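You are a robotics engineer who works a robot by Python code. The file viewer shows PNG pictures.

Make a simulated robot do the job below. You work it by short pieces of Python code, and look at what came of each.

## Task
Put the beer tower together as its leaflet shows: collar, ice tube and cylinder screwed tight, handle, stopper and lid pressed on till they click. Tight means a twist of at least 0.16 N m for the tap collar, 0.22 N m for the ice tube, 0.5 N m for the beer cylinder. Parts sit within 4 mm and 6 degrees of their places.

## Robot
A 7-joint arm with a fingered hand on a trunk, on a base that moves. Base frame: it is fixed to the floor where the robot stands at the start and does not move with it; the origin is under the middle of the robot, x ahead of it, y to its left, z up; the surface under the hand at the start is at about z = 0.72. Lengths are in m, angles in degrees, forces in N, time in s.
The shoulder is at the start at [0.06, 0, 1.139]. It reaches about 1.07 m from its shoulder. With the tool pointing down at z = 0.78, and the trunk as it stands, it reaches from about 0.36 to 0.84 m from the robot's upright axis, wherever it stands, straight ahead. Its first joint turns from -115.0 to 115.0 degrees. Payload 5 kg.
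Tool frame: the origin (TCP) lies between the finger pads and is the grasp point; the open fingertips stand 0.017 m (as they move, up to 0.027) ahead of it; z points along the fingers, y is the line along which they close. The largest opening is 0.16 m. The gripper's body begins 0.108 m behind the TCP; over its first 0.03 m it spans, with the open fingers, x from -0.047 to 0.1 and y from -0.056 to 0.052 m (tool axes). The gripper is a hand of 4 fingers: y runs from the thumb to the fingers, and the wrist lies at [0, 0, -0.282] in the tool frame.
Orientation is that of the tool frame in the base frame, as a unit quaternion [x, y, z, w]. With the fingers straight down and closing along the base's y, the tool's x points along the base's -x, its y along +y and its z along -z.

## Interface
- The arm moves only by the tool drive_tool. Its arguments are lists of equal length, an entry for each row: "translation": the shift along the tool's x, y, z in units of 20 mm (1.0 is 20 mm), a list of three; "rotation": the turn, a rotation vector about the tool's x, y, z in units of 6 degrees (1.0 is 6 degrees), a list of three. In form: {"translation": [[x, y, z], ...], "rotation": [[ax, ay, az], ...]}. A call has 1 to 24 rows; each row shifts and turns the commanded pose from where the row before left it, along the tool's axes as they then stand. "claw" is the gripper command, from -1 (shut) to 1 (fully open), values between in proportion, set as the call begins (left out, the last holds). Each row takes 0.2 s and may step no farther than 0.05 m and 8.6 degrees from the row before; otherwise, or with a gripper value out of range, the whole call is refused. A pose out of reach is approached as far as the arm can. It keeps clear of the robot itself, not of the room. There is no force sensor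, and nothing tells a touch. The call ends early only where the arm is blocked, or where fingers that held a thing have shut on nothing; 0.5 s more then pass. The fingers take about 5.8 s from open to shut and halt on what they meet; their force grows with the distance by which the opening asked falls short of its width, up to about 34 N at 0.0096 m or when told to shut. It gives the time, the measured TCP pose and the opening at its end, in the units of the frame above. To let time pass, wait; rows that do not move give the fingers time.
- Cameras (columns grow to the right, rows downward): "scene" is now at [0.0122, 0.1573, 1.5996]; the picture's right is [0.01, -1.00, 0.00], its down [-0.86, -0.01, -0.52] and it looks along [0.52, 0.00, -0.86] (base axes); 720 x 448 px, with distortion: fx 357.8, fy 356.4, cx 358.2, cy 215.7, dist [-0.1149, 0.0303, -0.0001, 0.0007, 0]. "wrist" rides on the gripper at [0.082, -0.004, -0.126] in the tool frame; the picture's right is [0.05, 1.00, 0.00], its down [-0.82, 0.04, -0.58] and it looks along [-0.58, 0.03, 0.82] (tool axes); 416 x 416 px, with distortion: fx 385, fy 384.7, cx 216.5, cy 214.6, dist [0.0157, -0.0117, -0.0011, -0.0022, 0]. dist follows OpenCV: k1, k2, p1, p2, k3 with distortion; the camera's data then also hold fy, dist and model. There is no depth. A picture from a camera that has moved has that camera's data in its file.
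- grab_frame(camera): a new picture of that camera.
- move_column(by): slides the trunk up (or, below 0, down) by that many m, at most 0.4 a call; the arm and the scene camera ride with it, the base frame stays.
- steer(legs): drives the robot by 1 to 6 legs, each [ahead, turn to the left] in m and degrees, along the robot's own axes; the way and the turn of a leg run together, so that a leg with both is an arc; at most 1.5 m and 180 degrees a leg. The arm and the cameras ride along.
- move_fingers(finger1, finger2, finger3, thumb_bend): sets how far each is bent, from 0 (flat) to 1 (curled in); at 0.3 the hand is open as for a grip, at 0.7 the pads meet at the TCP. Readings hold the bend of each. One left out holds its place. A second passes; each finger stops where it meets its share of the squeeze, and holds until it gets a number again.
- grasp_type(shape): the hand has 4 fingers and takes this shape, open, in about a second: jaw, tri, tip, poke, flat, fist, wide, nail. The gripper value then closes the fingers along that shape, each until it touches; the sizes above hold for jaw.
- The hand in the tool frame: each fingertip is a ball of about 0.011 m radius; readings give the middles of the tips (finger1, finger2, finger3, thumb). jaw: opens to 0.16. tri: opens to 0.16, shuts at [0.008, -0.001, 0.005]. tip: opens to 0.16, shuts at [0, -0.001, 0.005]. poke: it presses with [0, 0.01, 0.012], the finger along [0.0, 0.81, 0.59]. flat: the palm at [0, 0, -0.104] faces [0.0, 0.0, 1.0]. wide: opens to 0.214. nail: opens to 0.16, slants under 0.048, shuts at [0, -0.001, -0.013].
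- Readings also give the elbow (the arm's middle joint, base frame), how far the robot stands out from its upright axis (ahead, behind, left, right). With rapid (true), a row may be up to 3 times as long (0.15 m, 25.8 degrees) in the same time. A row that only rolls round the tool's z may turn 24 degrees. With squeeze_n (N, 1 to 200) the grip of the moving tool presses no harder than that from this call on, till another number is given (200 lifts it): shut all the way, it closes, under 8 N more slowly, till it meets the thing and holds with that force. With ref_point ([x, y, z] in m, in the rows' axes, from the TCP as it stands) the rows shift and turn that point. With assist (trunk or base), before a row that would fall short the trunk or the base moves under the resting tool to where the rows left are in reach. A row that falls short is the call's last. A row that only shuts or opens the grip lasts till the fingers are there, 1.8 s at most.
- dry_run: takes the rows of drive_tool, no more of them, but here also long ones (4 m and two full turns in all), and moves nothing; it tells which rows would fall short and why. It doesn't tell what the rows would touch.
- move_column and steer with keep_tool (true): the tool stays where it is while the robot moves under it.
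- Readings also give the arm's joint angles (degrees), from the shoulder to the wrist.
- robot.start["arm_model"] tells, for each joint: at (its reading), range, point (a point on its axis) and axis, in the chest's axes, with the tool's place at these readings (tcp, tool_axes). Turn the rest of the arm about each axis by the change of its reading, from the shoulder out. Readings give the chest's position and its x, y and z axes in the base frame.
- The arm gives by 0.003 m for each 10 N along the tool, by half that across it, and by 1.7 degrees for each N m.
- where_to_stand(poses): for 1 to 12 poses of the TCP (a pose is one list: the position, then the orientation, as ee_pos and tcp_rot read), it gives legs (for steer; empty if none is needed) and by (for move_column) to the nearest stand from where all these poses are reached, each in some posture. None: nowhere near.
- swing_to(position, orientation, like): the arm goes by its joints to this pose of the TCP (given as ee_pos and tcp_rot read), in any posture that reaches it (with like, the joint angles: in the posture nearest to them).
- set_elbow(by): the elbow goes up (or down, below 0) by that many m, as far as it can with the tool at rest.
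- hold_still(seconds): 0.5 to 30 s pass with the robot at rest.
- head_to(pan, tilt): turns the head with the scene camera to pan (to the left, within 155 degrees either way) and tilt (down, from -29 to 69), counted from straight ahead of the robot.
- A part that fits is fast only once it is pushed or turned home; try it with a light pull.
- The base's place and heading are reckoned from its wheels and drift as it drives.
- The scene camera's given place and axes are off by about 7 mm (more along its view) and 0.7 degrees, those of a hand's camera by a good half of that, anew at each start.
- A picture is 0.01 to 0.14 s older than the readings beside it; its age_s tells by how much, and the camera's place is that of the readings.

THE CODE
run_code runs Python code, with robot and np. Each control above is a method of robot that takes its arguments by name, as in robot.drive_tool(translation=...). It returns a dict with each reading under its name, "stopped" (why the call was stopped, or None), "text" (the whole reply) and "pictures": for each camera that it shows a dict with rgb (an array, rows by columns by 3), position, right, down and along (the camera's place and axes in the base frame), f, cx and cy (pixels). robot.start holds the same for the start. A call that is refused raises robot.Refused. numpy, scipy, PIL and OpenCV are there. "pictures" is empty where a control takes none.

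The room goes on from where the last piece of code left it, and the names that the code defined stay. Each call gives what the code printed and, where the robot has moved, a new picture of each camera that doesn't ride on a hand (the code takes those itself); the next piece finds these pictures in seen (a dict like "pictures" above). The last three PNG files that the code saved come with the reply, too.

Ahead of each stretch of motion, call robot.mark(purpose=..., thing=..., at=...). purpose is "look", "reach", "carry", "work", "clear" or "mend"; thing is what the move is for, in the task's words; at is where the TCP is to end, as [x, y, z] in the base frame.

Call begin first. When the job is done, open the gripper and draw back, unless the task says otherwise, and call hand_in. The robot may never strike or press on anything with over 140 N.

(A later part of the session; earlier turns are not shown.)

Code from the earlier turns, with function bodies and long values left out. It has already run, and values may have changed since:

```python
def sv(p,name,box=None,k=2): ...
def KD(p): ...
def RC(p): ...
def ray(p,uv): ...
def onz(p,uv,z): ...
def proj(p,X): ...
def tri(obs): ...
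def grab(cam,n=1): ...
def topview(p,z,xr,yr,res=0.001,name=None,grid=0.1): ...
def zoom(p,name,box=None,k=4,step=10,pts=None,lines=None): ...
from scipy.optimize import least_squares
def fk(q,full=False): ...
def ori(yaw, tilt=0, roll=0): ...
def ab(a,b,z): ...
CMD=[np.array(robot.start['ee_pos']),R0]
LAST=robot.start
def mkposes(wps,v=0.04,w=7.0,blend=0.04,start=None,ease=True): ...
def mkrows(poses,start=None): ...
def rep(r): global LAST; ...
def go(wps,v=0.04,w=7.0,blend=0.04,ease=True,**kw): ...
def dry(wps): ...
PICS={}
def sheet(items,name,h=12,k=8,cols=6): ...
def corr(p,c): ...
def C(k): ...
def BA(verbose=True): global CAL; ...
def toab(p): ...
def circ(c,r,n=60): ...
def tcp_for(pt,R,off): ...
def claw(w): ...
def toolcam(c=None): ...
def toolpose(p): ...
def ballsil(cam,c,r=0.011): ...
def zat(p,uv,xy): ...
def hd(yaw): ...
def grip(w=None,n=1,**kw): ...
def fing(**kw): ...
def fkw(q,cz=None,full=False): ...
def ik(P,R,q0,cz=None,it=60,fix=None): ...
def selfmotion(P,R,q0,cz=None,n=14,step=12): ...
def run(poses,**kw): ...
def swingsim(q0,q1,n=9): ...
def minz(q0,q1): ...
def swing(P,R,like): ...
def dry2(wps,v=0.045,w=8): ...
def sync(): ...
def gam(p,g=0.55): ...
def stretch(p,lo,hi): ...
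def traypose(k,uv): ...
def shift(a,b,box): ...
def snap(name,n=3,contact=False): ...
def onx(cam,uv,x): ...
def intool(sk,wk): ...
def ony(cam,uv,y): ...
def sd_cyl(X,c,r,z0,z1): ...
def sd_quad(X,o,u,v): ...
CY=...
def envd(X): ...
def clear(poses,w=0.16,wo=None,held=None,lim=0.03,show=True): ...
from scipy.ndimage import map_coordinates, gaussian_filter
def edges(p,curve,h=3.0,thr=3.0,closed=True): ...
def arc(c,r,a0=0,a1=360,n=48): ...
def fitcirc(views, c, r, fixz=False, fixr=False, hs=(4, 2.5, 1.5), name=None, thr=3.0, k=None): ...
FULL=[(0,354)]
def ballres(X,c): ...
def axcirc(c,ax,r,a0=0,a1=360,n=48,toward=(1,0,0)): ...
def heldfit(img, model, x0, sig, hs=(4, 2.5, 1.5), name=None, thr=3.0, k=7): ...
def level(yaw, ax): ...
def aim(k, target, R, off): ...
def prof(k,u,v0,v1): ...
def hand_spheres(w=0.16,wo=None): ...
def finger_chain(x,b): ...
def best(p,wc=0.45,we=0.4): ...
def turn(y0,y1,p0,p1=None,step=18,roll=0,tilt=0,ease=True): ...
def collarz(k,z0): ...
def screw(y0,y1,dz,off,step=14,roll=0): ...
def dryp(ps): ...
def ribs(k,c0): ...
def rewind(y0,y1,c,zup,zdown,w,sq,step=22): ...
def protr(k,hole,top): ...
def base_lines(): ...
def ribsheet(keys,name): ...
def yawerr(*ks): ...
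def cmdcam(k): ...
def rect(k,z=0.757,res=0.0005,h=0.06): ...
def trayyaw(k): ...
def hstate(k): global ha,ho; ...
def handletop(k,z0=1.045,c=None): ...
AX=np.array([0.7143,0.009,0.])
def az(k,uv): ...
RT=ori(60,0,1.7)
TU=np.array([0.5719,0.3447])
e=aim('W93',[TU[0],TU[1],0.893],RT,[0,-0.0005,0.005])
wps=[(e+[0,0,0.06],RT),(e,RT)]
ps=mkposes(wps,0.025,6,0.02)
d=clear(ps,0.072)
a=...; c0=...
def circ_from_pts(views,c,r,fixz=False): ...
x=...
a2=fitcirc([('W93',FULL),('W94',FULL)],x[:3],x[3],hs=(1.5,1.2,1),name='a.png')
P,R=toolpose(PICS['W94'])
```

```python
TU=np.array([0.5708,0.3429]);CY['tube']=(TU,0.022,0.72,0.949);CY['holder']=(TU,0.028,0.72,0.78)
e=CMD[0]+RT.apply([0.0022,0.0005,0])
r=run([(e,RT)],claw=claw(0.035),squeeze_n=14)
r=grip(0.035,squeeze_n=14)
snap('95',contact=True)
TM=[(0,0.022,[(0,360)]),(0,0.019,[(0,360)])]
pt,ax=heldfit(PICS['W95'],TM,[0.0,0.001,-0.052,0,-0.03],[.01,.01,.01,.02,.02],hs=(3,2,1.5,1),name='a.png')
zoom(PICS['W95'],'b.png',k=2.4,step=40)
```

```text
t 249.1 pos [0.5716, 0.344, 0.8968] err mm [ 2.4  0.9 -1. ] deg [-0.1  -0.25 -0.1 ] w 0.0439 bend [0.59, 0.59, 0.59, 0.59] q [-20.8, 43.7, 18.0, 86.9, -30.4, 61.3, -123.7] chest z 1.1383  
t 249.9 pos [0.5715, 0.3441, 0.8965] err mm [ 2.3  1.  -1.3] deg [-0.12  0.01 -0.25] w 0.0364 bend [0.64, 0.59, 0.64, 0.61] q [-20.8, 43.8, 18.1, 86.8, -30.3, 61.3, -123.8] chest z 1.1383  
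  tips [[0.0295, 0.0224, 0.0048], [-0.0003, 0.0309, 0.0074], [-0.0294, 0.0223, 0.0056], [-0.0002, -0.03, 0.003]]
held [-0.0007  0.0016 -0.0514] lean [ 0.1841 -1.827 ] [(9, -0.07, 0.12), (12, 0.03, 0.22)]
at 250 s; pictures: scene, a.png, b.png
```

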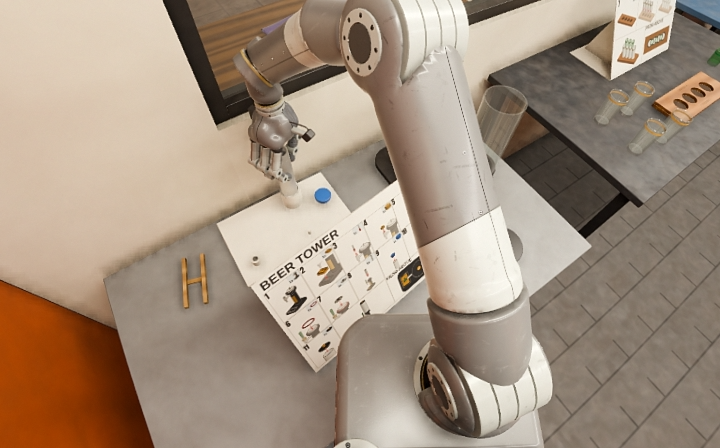

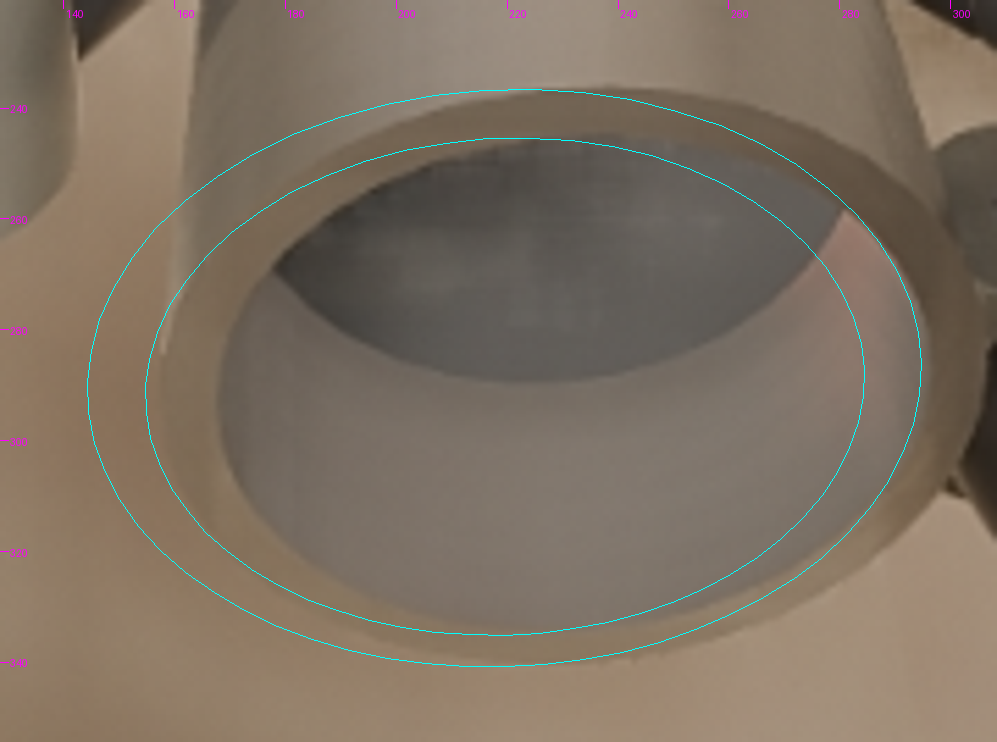

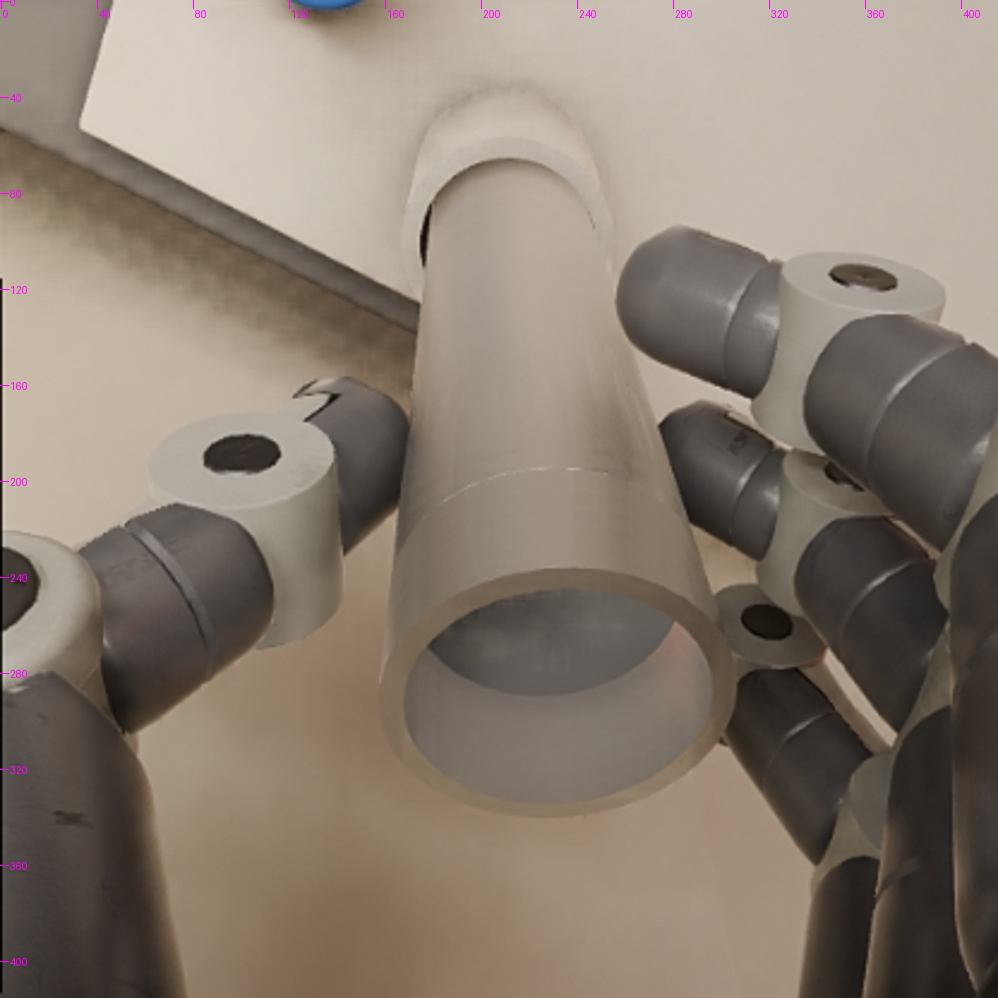

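```python
robot.mark(purpose='carry',thing='ice tube',at=[AX[0],AX[1],1.145])
e=CMD[0]+RT.apply([0,-0.002,0])
r=run([(e+[0,0,d],RT) for d in (0.002,0.010,0.022,0.036,0.050,0.062,0.068)])
print(LAST['fingertips'])
snap('96')
zoom(PICS['W96'],'b.png',k=2.4,step=40)
zoom(PICS['S96'],'a.png',box=(220,80,360,220),k=6,step=20)
```

```text
t 251.7 pos [0.5715, 0.3416, 0.9656] err mm [ 0.5 -0.5 -0.1] deg [-0.16 -0.15  0.  ] w 0.0335 bend [0.62, 0.63, 0.62, 0.61] q [-20.8, 38.3, 17.9, 85.1, -30.3, 69.4, -128.1] chest z 1.1389  
[[0.0294, 0.0259, 0.0057], [0.0, 0.0249, 0.0061], [-0.0301, 0.0264, 0.0064], [0.0002, -0.0284, 0.0033]]
at 252 s; pictures: scene, b.png, a.png
```

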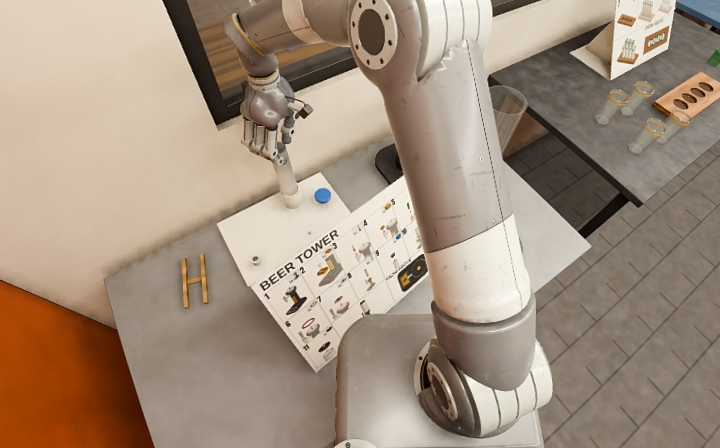

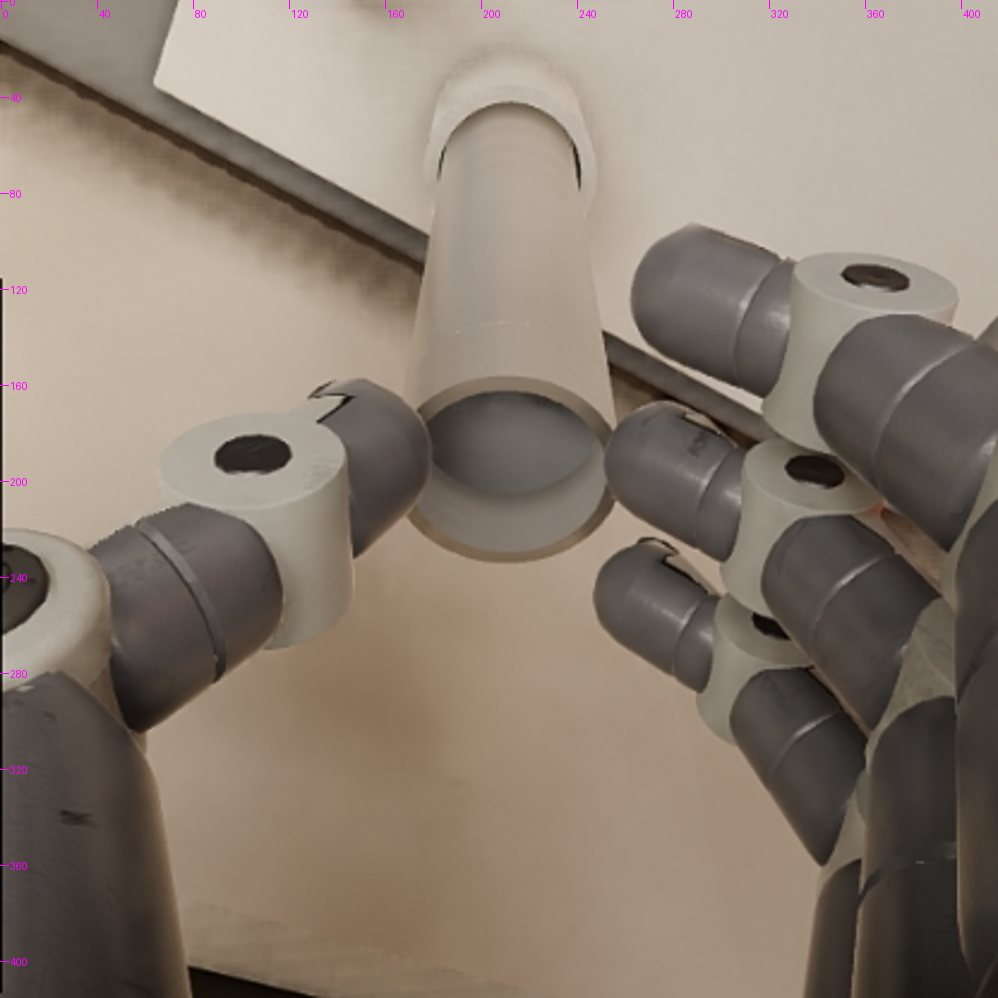

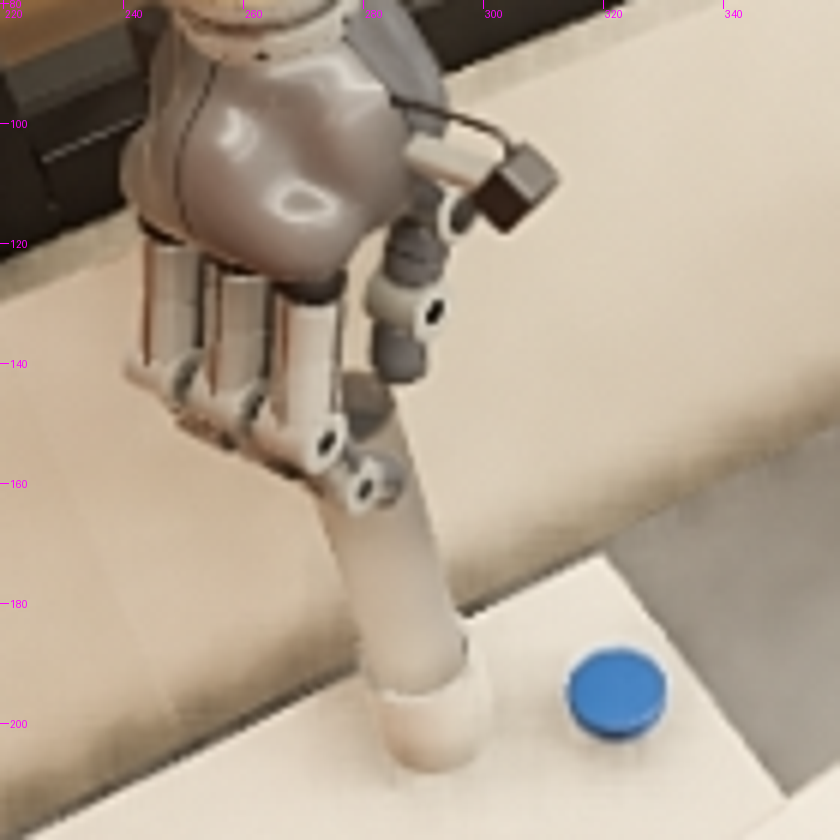

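```python
def circ_r(k,uv,r,z0):
    def f(x):
        X=onz(C(k),np.array(uv,float),x[2]);return (np.linalg.norm(X[:,:2]-x[:2],axis=1)-r)*1000
    return least_squares(f,np.r_[TU,z0],x_scale=.001).x
zoom(PICS['W96'],'b.png',box=(120,120,300,260),k=6,step=10)
x=circ_r('W96',[(213,155.7),(212,233.5),(174.3,170),(249,215),(180,221),(248,170)],0.022,0.955);print(x)
a=fitcirc([('W96',[(-55,55),(110,250)])],x,0.0219,fixr=True,hs=(1.5,1.2,1),name='a.png')
b=fitcirc([('W96',[(-55,55),(110,250)])],a[:3],0.0189,fixr=True,hs=(1.5,1.2,1))
P,R=toolpose(PICS['W96']);print(R.inv().apply(a[:3]-P))
```

```text
[0.5806 0.3554 0.9402]
circle [0.5783 0.3495 0.9532 0.0219] n [16] med 0.08
circle [0.5779 0.3488 0.9545 0.0189] n [26] med 0.11
[-0.0099 -0.0019  0.0123]
at 252 s; pictures: b.png, a.png
```

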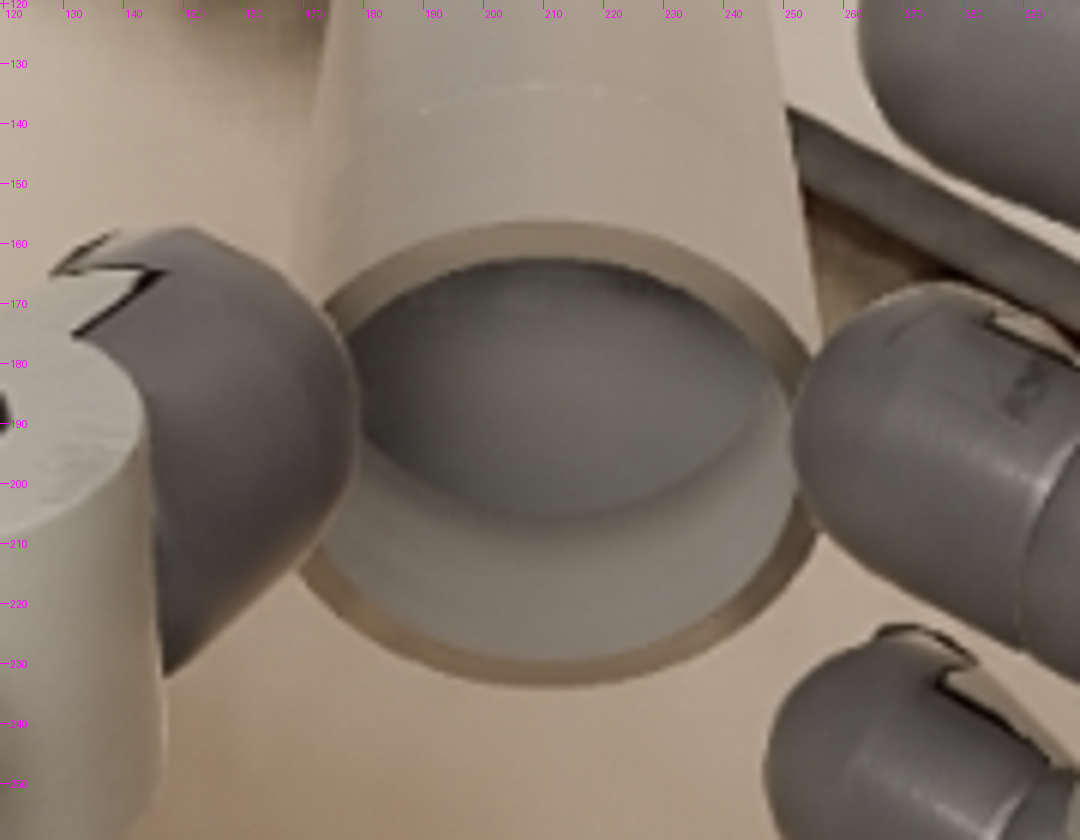

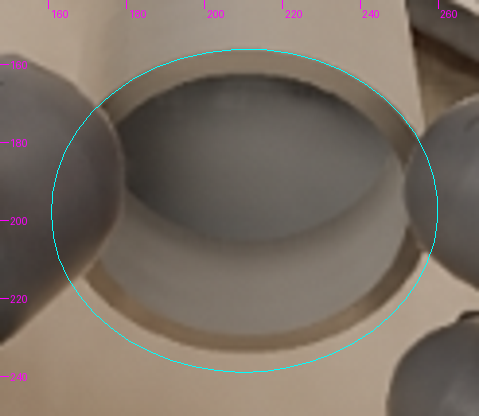

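```python
tc=toolcam()
def heldpts(ptsets,x0,sig):
    x0=np.array(x0,float)
    def f(x):
        ax=np.r_[x[3:5],1];ax/=np.linalg.norm(ax);out=[]
        for s,r_,e in ptsets:
            e=np.array(e,float);cc=proj(tc,axcirc(x[:3]+s*ax,ax,r_,0,360,721));j=np.linalg.norm(e[:,None]-cc[None,:-1],axis=2).argmin(1);t=cc[j+1]-cc[j];t/=np.linalg.norm(t,axis=1,keepdims=True);d=e-cc[j];out+=list(d[:,0]*t[:,1]-d[:,1]*t[:,0])
        return np.r_[out,(x-x0)/np.array(sig)]
    return least_squares(f,x0,x_scale=[.001]*3+[.02]*2).x
x=heldpts([(0,0.0219,[(212,156.3),(210,233.7),(174,170),(170.3,214),(256,209),(255,178.5)]),(0,0.0189,[(211,162.5),(210,229.5),(177,175),(173.5,210),(252.5,201),(251,184)])],[-0.01,-0.002,0.012,0,-0.03],[.1,.1,.1,1,1]);print(x)
TM2=[(0,0.0219,[(-50,55),(110,245)]),(0,0.0189,[(-50,55),(110,245)])]
pt,ax=heldfit(PICS['W96'],TM2,x,[.01,.01,.01,.3,.3],hs=(1.5,1.2,1),name='a.png')
print(P+R.apply(pt),R.apply(ax),P+R.apply(pt+ax*0.17))
top=P+R.apply(pt)
zoom(PICS['S96'],'b.png',box=(250,125,320,215),k=10,step=10,lines=[proj(C('S96'),arc(top,0.022)),proj(C('S96'),arc(np.r_[TU,0.779],0.022))])
```

```text
[-0.0113 -0.0015  0.0166  0.068  -0.0025]
held [-0.0114 -0.0017  0.0166] lean [ 3.1176 -0.7819] [(47, 0.01, 0.11), (48, 0.01, 0.13)]
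[0.5788 0.3509 0.949 ] [-0.0397 -0.0402 -0.9984] [0.572  0.3441 0.7792]
at 252 s; pictures: a.png, b.png
```

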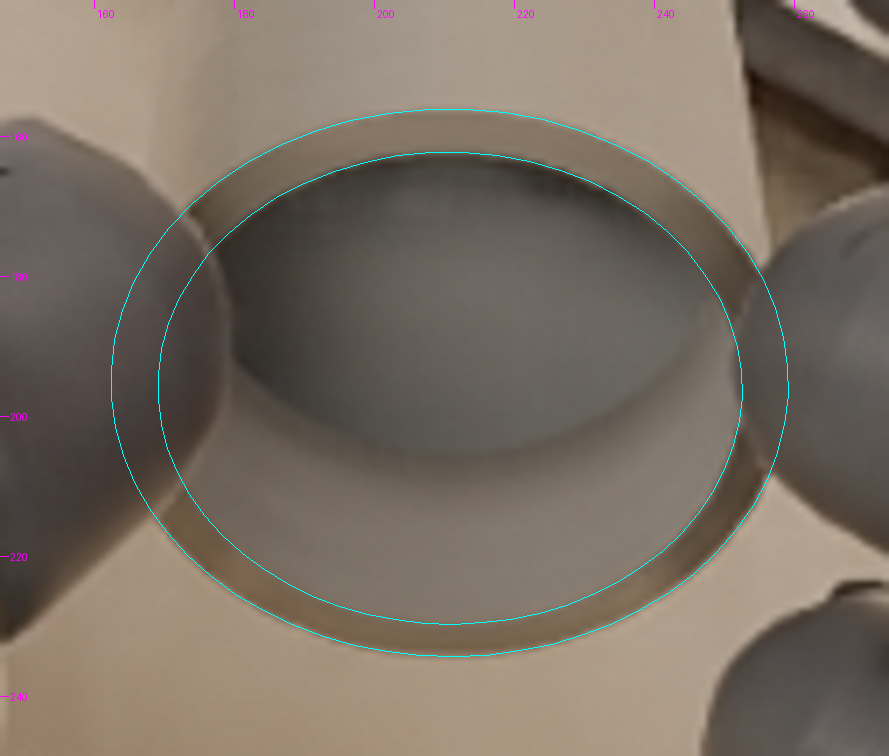

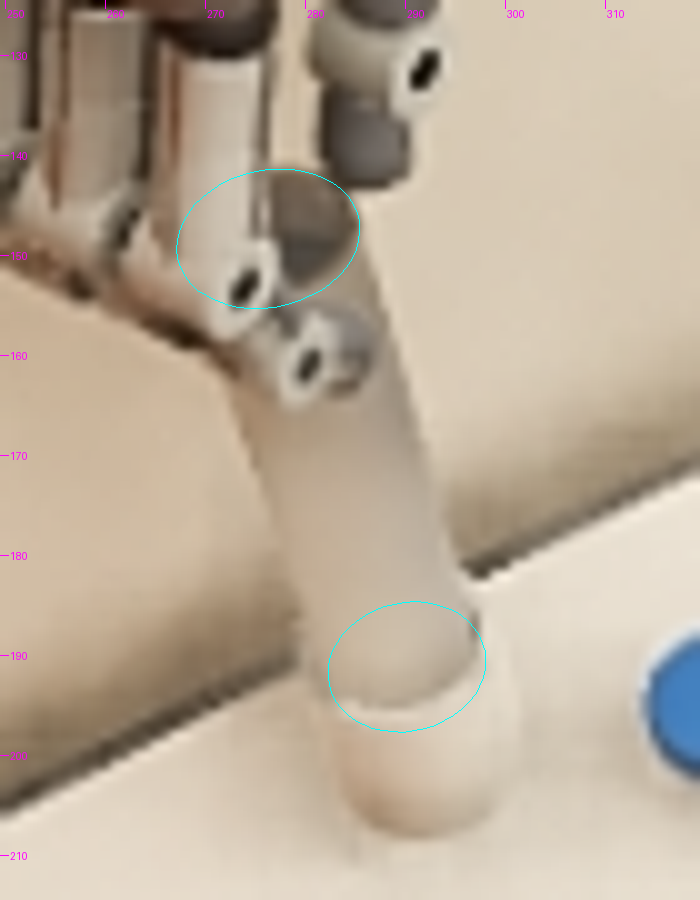

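```python
robot.mark(purpose='mend',thing='ice tube',at=[TU[0],TU[1],0.89])
r=grip(0.074)
snap('97')
zoom(PICS['W97'],'b.png',k=2.4,step=40,lines=[proj(C('W97'),arc(np.r_[TU,0.949],0.0219))])
```

```text
t 252.7 pos [0.5714, 0.3416, 0.9652] err mm [ 0.4 -0.5 -0.5] deg [-0.26 -0.2  -0.15] w 0.0725 bend [0.51, 0.52, 0.52, 0.52] q [-20.8, 38.3, 17.8, 85.1, -30.3, 69.4, -128.1] chest z 1.1389  
  tips [[0.0303, 0.0473, 0.0071], [-0.0005, 0.0467, 0.0058], [-0.0299, 0.0468, 0.0074], [0.0002, -0.0494, 0.0034]]
at 253 s; pictures: scene, b.png
```

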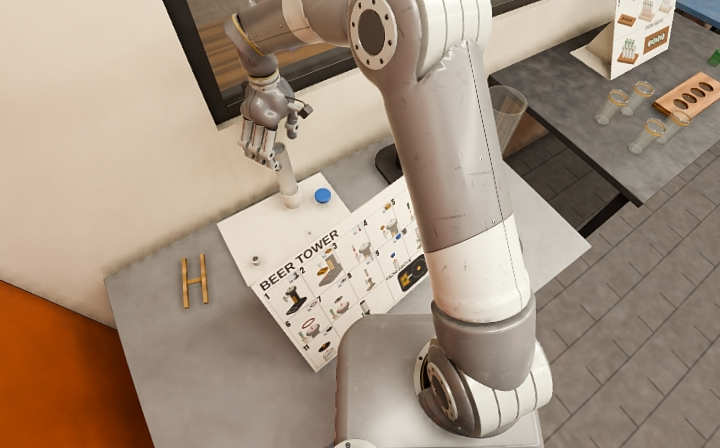

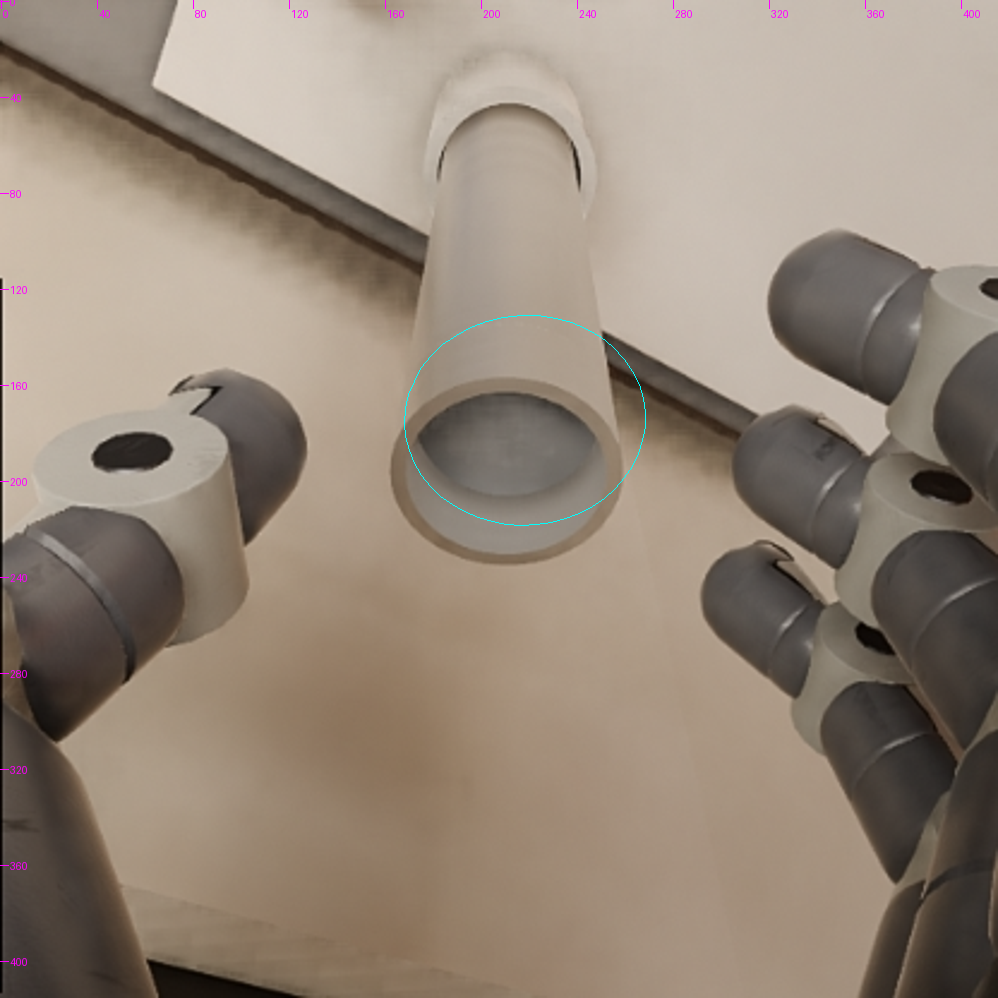

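```python
from PIL import Image,ImageDraw
ks=[k for k in PICS if k[0]=='W'][:16];print(list(PICS)[:40])
sheet=Image.new('RGB',(4*280,4*280))
for i,k in enumerate(ks):
    im=Image.fromarray(np.clip(PICS[k]['rgb'],0,255).astype(np.uint8)).resize((280,280));ImageDraw.Draw(im).text((4,4),k,fill=(255,0,255));sheet.paste(im,((i%4)*280,(i//4)*280))
sheet.save('a.png')
```

```text
['S0', 'W0', 'S1', 'W1', 'S2', 'W2', 'S3', 'W3', 'S4', 'W4', 'S5', 'W5', 'S6', 'W6', 'S7', 'W7', 'S8', 'W8', 'S9', 'W9', 'S10', 'W10', 'S11', 'W11', 'S12', 'W12', 'S13', 'W13', 'S14', 'W14', 'S15', 'W15', 'S16', 'W16', 'S17', 'W17', 'S18', 'W18', 'S19', 'W19']
at 253 s; pictures: a.png
```

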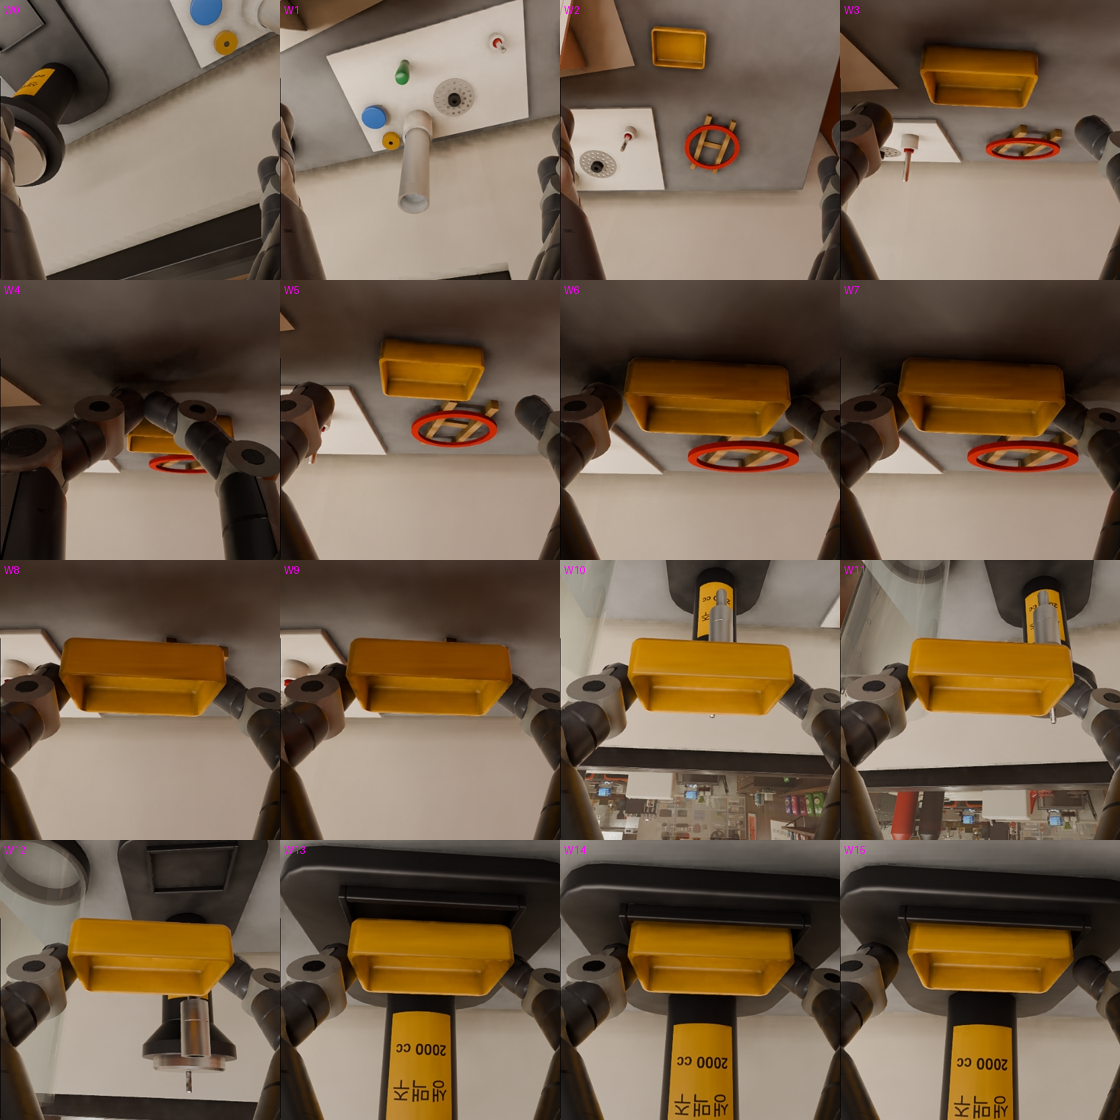

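```python
acc=np.mean([PICS[k]['rgb'].astype(float) for k in ('S88','S89','S90','S91','S92')],0)
p=dict(PICS['S92']);p['rgb']=acc.astype(np.uint8)
zoom(p,'a.png',box=(270,215,420,365),k=7,step=20)
TM2=[(0,0.0219,[(0,360)]),(0,0.0189,[(0,360)])]
pt,ax=heldfit(PICS['W97'],TM2,list(pt)+list(ax[:2]/ax[2]),[.01,.01,.01,.3,.3],hs=(1.5,1.2,1),name='b.png')
P,R=toolpose(PICS['W97'])
print(P+R.apply(pt),R.apply(ax),P+R.apply(pt+ax*0.17))
```

```text
held [-0.0115 -0.0017  0.0159] lean [ 3.1896 -0.7214] [(70, -0.01, 0.08), (63, -0.0, 0.08)]
[0.5788 0.3509 0.9494] [-0.0418 -0.0411 -0.9983] [0.5717 0.3439 0.7797]
at 253 s; pictures: a.png, b.png
```

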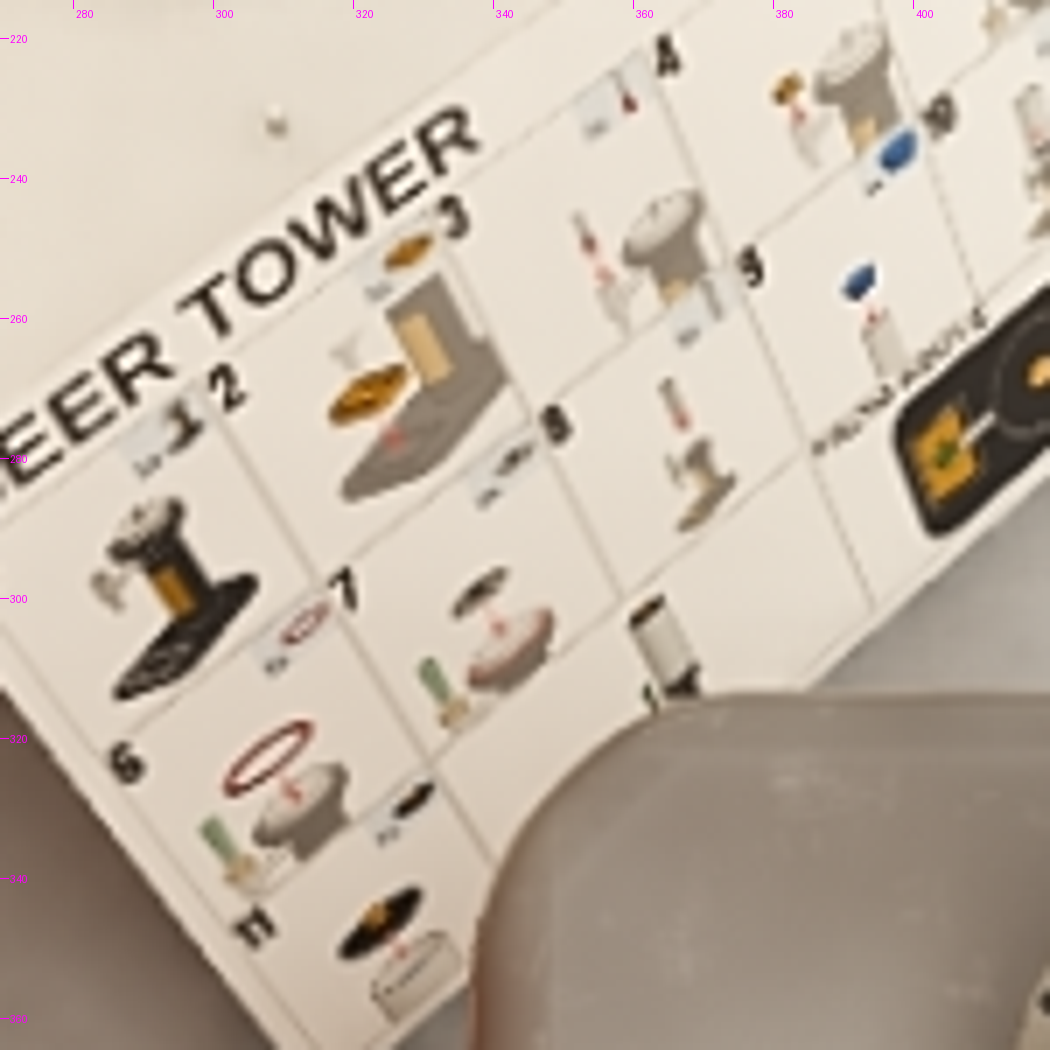

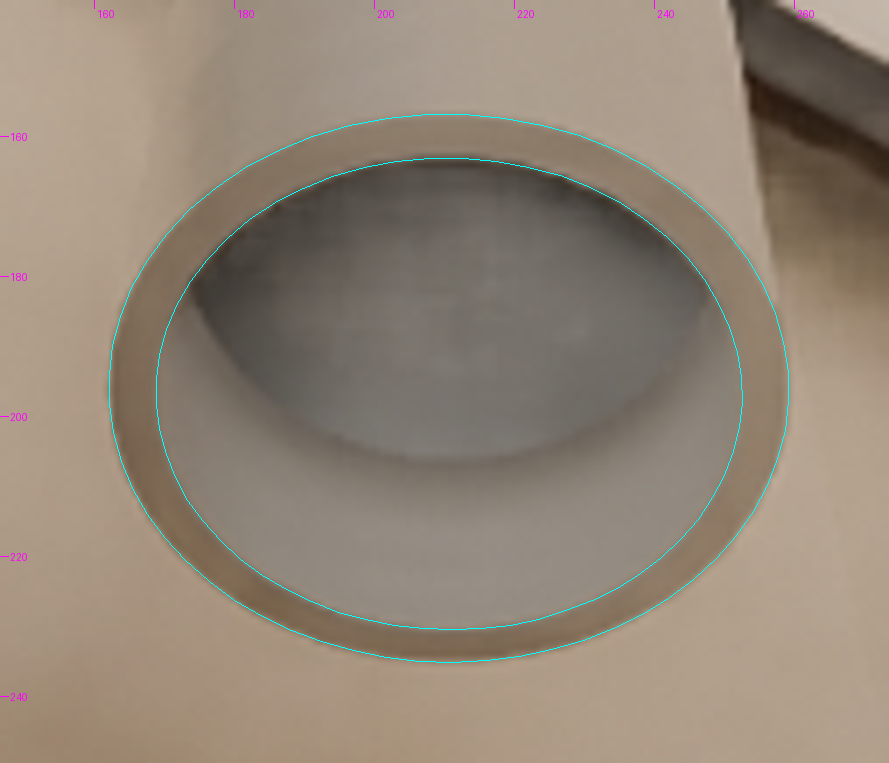

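```python
top=P+R.apply(pt);axw=R.apply(ax)
def onax(z): return top+axw*(z-top[2])/axw[2]
e1=aim('W97',onax(0.945),RT,[0,0.0005,0.005]);e2=aim('W97',onax(0.888),RT,[0,0.0005,0.005]);e3=aim('W97',np.r_[TU,0.888],RT,[0,0.0005,0.005])
CY['tube']=(onax(0.92)[:2],0.023,0.72,0.949)
ps=[(e1,RT),(e1*0.7+e2*0.3,RT),(e1*0.25+e2*0.75,RT),(e2,RT)];d=clear(ps,0.074)
r=run(ps)
r=grip(0.041,squeeze_n=30)
r=run([((e2+e3)/2,RT),(e3,RT)])
snap('98',contact=True)
def tubefit(k,x0,name=None):
    img=PICS[k];im=gaussian_filter(img['rgb'].astype(float),(0.8,0.8,0));gy,gx=np.gradient(im,axis=(0,1));G=np.minimum(np.sqrt((gx**2+gy**2).sum(2)),6)
    bestv=None
    ax0=np.r_[x0[3:5],1];ax0/=np.linalg.norm(ax0)
    base=np.r_[axcirc(np.zeros(3),ax0,0.0219,0,360,72),axcirc(np.zeros(3),ax0,0.0189,0,360,72)]
    for dx in np.arange(-.006,.0061,.0005):
        for dy in np.arange(-.006,.0061,.0005):
            for dz in np.arange(-.004,.0041,.001):
                c=np.array(x0[:3])+[dx,dy,dz];uv=np.clip(np.round(proj(tc,base+c)).astype(int),0,415);s=G[uv[:,1],uv[:,0]].mean()
                if bestv is None or s>bestv[0]:bestv=(s,c)
    pt,ax=heldfit(img,TM2,list(bestv[1])+list(x0[3:5]),[.01,.01,.01,.3,.3],hs=(2,1.5,1.2,1),name=name,thr=1.5,k=5)
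    P,R=toolpose(img);print(' world top',P+R.apply(pt),'lean deg',np.degrees(R.apply(ax)[:2]),'at z .78',P+R.apply(pt+ax*0.17),'at pads',pt+ax*(0.005-pt[2]))
    return pt,ax
pt,ax=tubefit('W98',[0,0.002,-0.056,0,-0.03],'a.png')
zoom(PICS['W98'],'b.png',k=2.4,step=40)
```

```text
clear: {'wall': (4, 0, [-58, 0, -137]), 'tube': (13, 3, [0, -50, 4])}
t 254.0 pos [0.5777, 0.3473, 0.8922] err mm [ 1.9 -1.2 -1.1] deg [-0.26 -0.2  -0.15] w 0.073 bend [0.51, 0.52, 0.52, 0.52] q [-21.6, 45.1, 17.2, 85.1, -30.2, 61.6, -124.1] chest z 1.1389  
t 255.5 pos [0.5778, 0.3475, 0.8925] err mm [ 2.  -1.  -0.8] deg [-0.26 -0.2  -0.15] w 0.0413 bend [0.6, 0.59, 0.6, 0.59] q [-21.6, 45.1, 17.2, 85.1, -30.2, 61.6, -124.1] chest z 1.1389  
  tips [[0.03, 0.0306, 0.0079], [0.0, 0.031, 0.0056], [-0.0305, 0.0308, 0.0061], [0.0, -0.0327, 0.0032]]
t 256.4 pos [0.5729, 0.342, 0.8919] err mm [ 2.5 -1.  -1.4] deg [-0.1  -0.25 -0.16] w 0.0393 bend [0.6, 0.6, 0.6, 0.6] q [-21.1, 44.1, 17.4, 87.0, -29.9, 60.5, -123.7] chest z 1.1389  
held [ 0.0001  0.001  -0.0562] lean [ 0.173  -1.0043] [(59, 0.06, 0.16), (69, -0.03, 0.14)]
 world top [0.5731 0.3418 0.9482] lean deg [-0.6196  0.1692] at z .78 [0.5713 0.3423 0.7782] at pads [ 0.0003 -0.0001  0.005 ]
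at 256 s; pictures: scene, a.png, b.png
```

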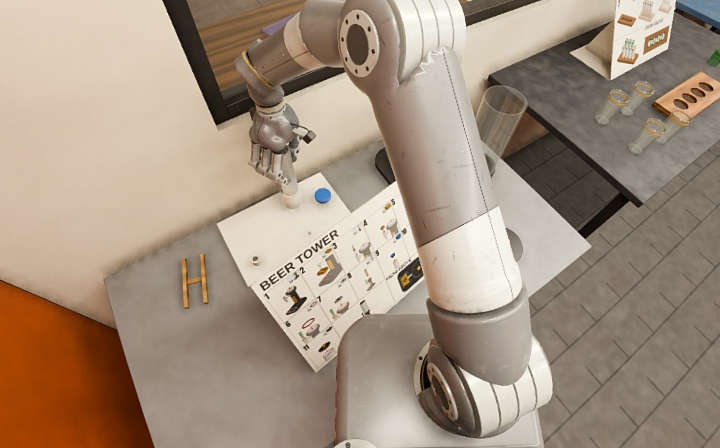

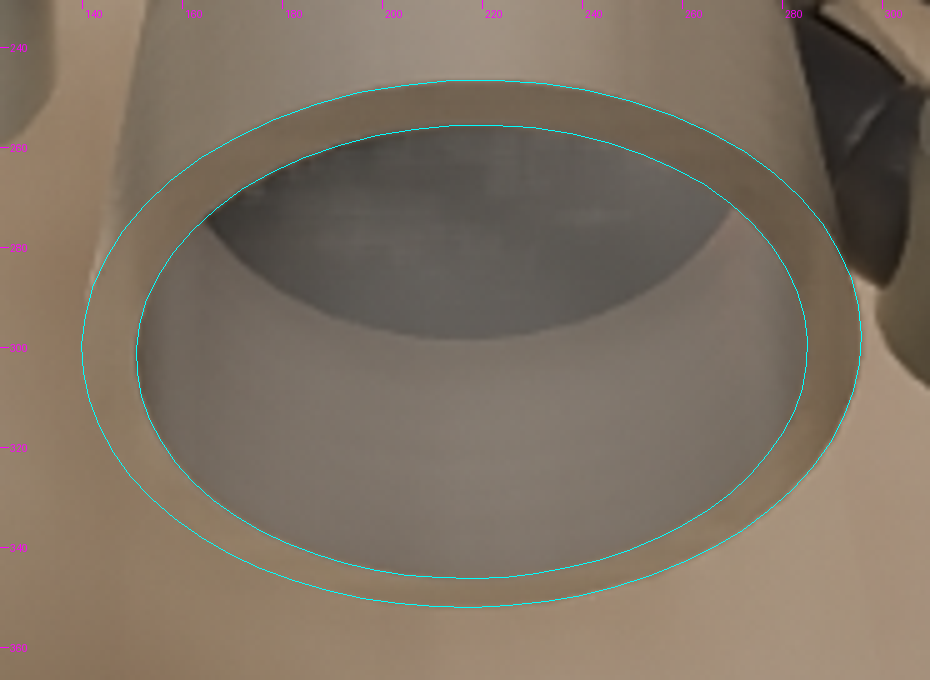

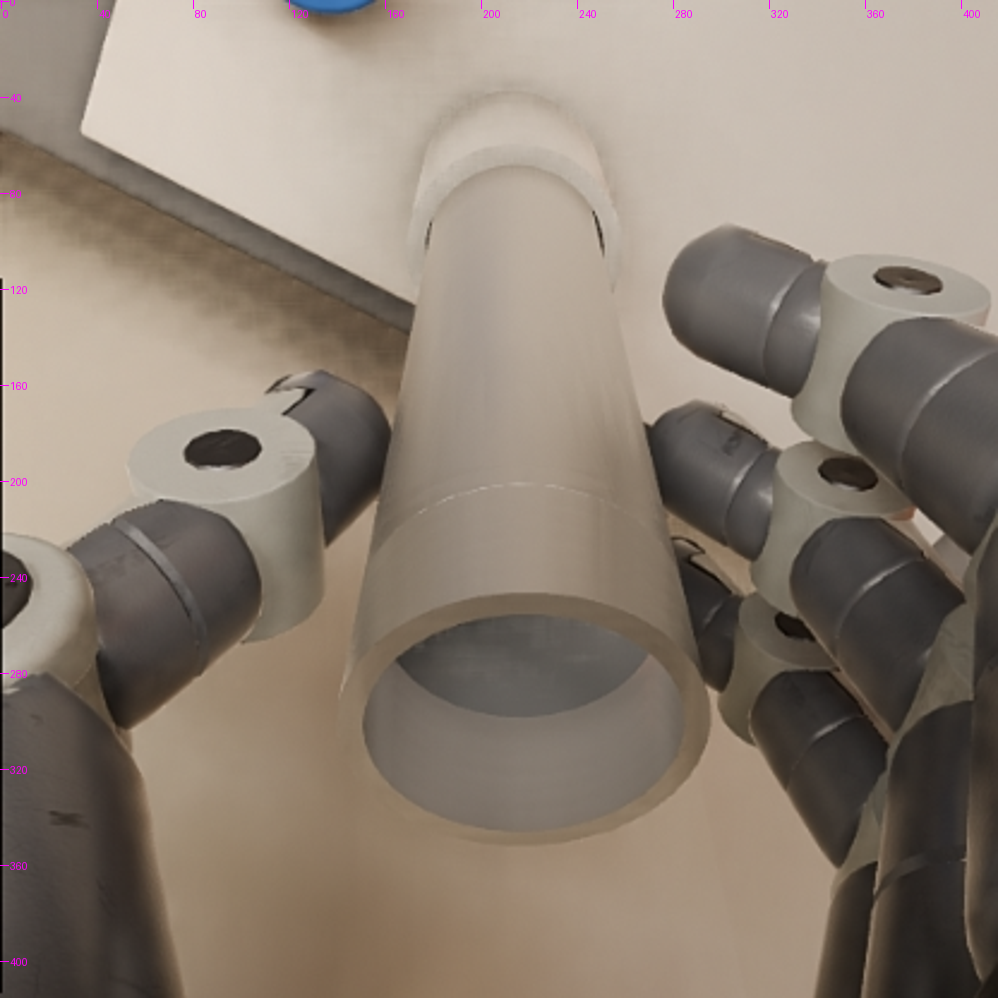

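```python
r=grip(0,squeeze_n=30)
snap('99',contact=True)
pt,ax=tubefit('W99',[0,0.005,-0.056,0,-0.03],'a.png')
zoom(PICS['W99'],'b.png',k=2.4,step=40)
```

```text
t 259.3 pos [0.5719, 0.3419, 0.8909] err mm [ 1.5 -1.1 -2.4] deg [-0.02  0.07 -0.1 ] w 0.0232 bend [0.73, 0.59, 0.73, 0.61] q [-21.0, 44.2, 17.4, 87.0, -29.8, 60.6, -123.9] chest z 1.1389  
  tips [[0.0292, 0.0036, 0.0046], [-0.0002, 0.0331, 0.0072], [-0.0302, 0.0031, 0.0037], [0.0002, -0.0287, 0.0031]]
held [ 0.0007  0.0077 -0.057 ] lean [-0.2317 -3.2796] [(67, 0.02, 0.13), (68, -0.06, 0.1)]
 world top [0.5665 0.3441 0.949 ] lean deg [ 1.6029 -0.685 ] at z .78 [0.5712 0.342  0.7791] at pads [0.0004 0.0042 0.0049]
at 259 s; pictures: scene, a.png, b.png
```

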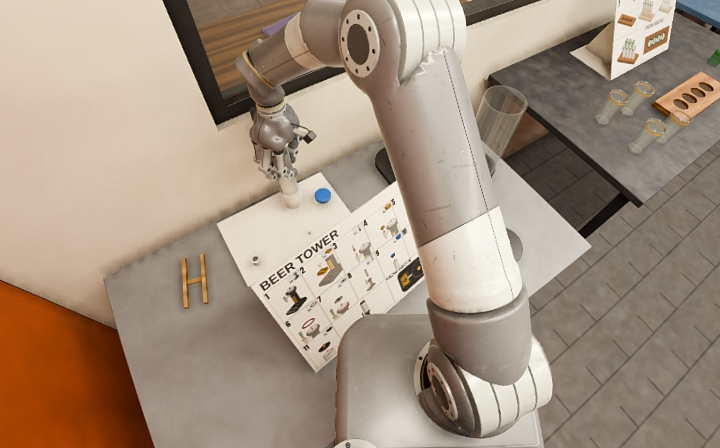

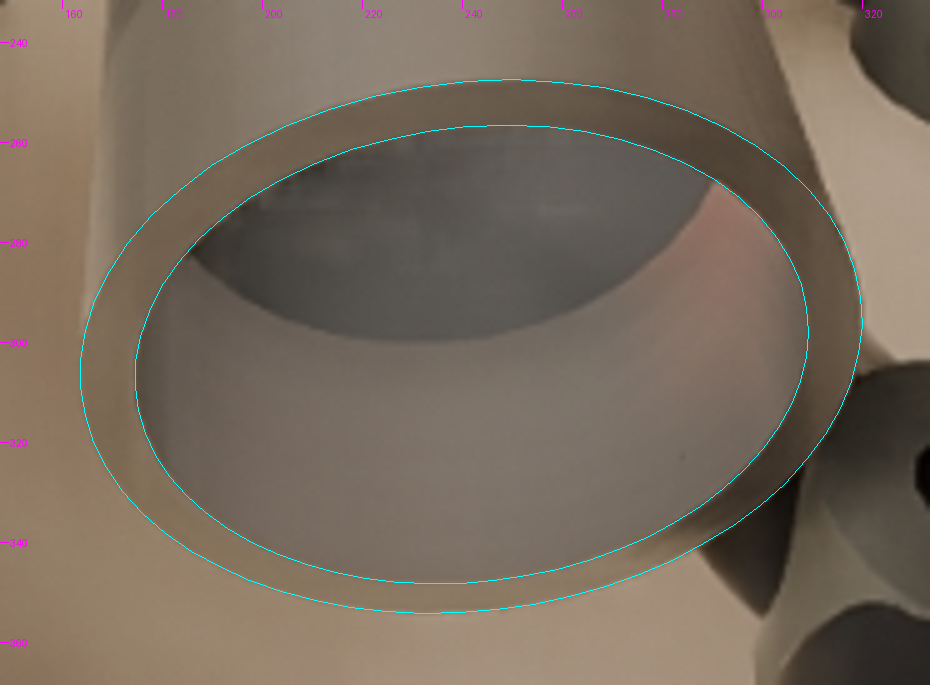

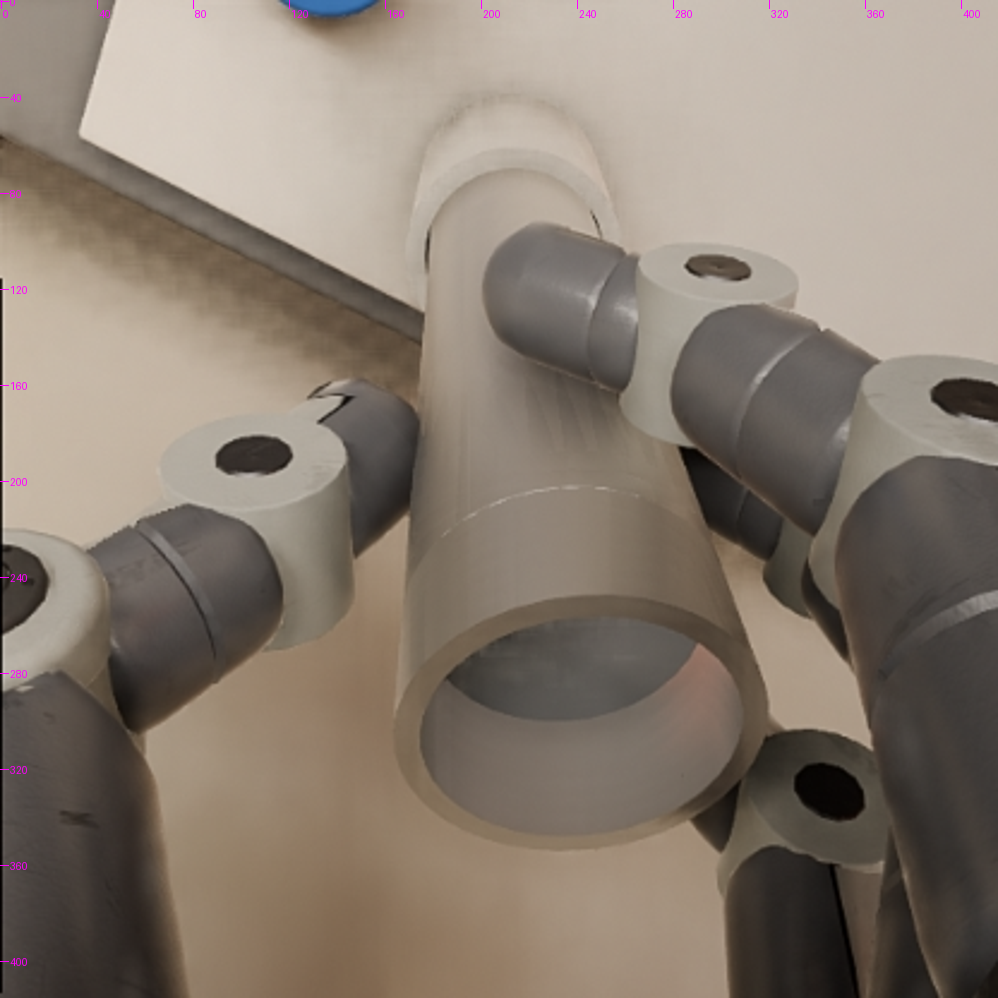

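```python
P,R=toolpose(PICS['W99'])
off=pt+ax*0.19;w0=P+R.apply(off)
RL=level(60,ax);e=aim('W99',w0,RL,off);print(e-CMD[0])
r=run([(e,RL),(e+[0,0,0.004],RL),(e+[0,0,0.011],RL),(e+[0,0,0.02],RL)])
print(LAST['fingertips'])
snap('100',contact=True)
pt,ax=tubefit('W100',list(pt)+list(ax[:2]/ax[2]),'a.png')
zoom(PICS['W100'],'b.png',k=2.4,step=40)
```

```text
[ 0.0034 -0.0014 -0.0001]
t 260.7 pos [0.5764, 0.3409, 0.9134] err mm [ 2.6 -0.8  0.1] deg [ 0.08 -0.09 -0.  ] w 0.0214 bend [0.73, 0.58, 0.74, 0.62] q [-19.6, 43.2, 18.5, 85.3, -29.4, 64.6, -127.1] chest z 1.1389  
[[0.0296, 0.0008, 0.004], [0.0008, 0.0337, 0.0066], [-0.0292, 0.0015, 0.0032], [-0.0002, -0.0267, 0.0032]]
held [ 0.0009  0.0094 -0.057 ] lean [-0.5458 -3.9033] [(68, 0.02, 0.14), (65, -0.03, 0.14)]
 world top [0.57   0.3433 0.9712] lean deg [0.8495 0.0346] at z .78 [0.5725 0.3434 0.8012] at pads [0.0003 0.0051 0.0049]
at 261 s; pictures: scene, a.png, b.png
```

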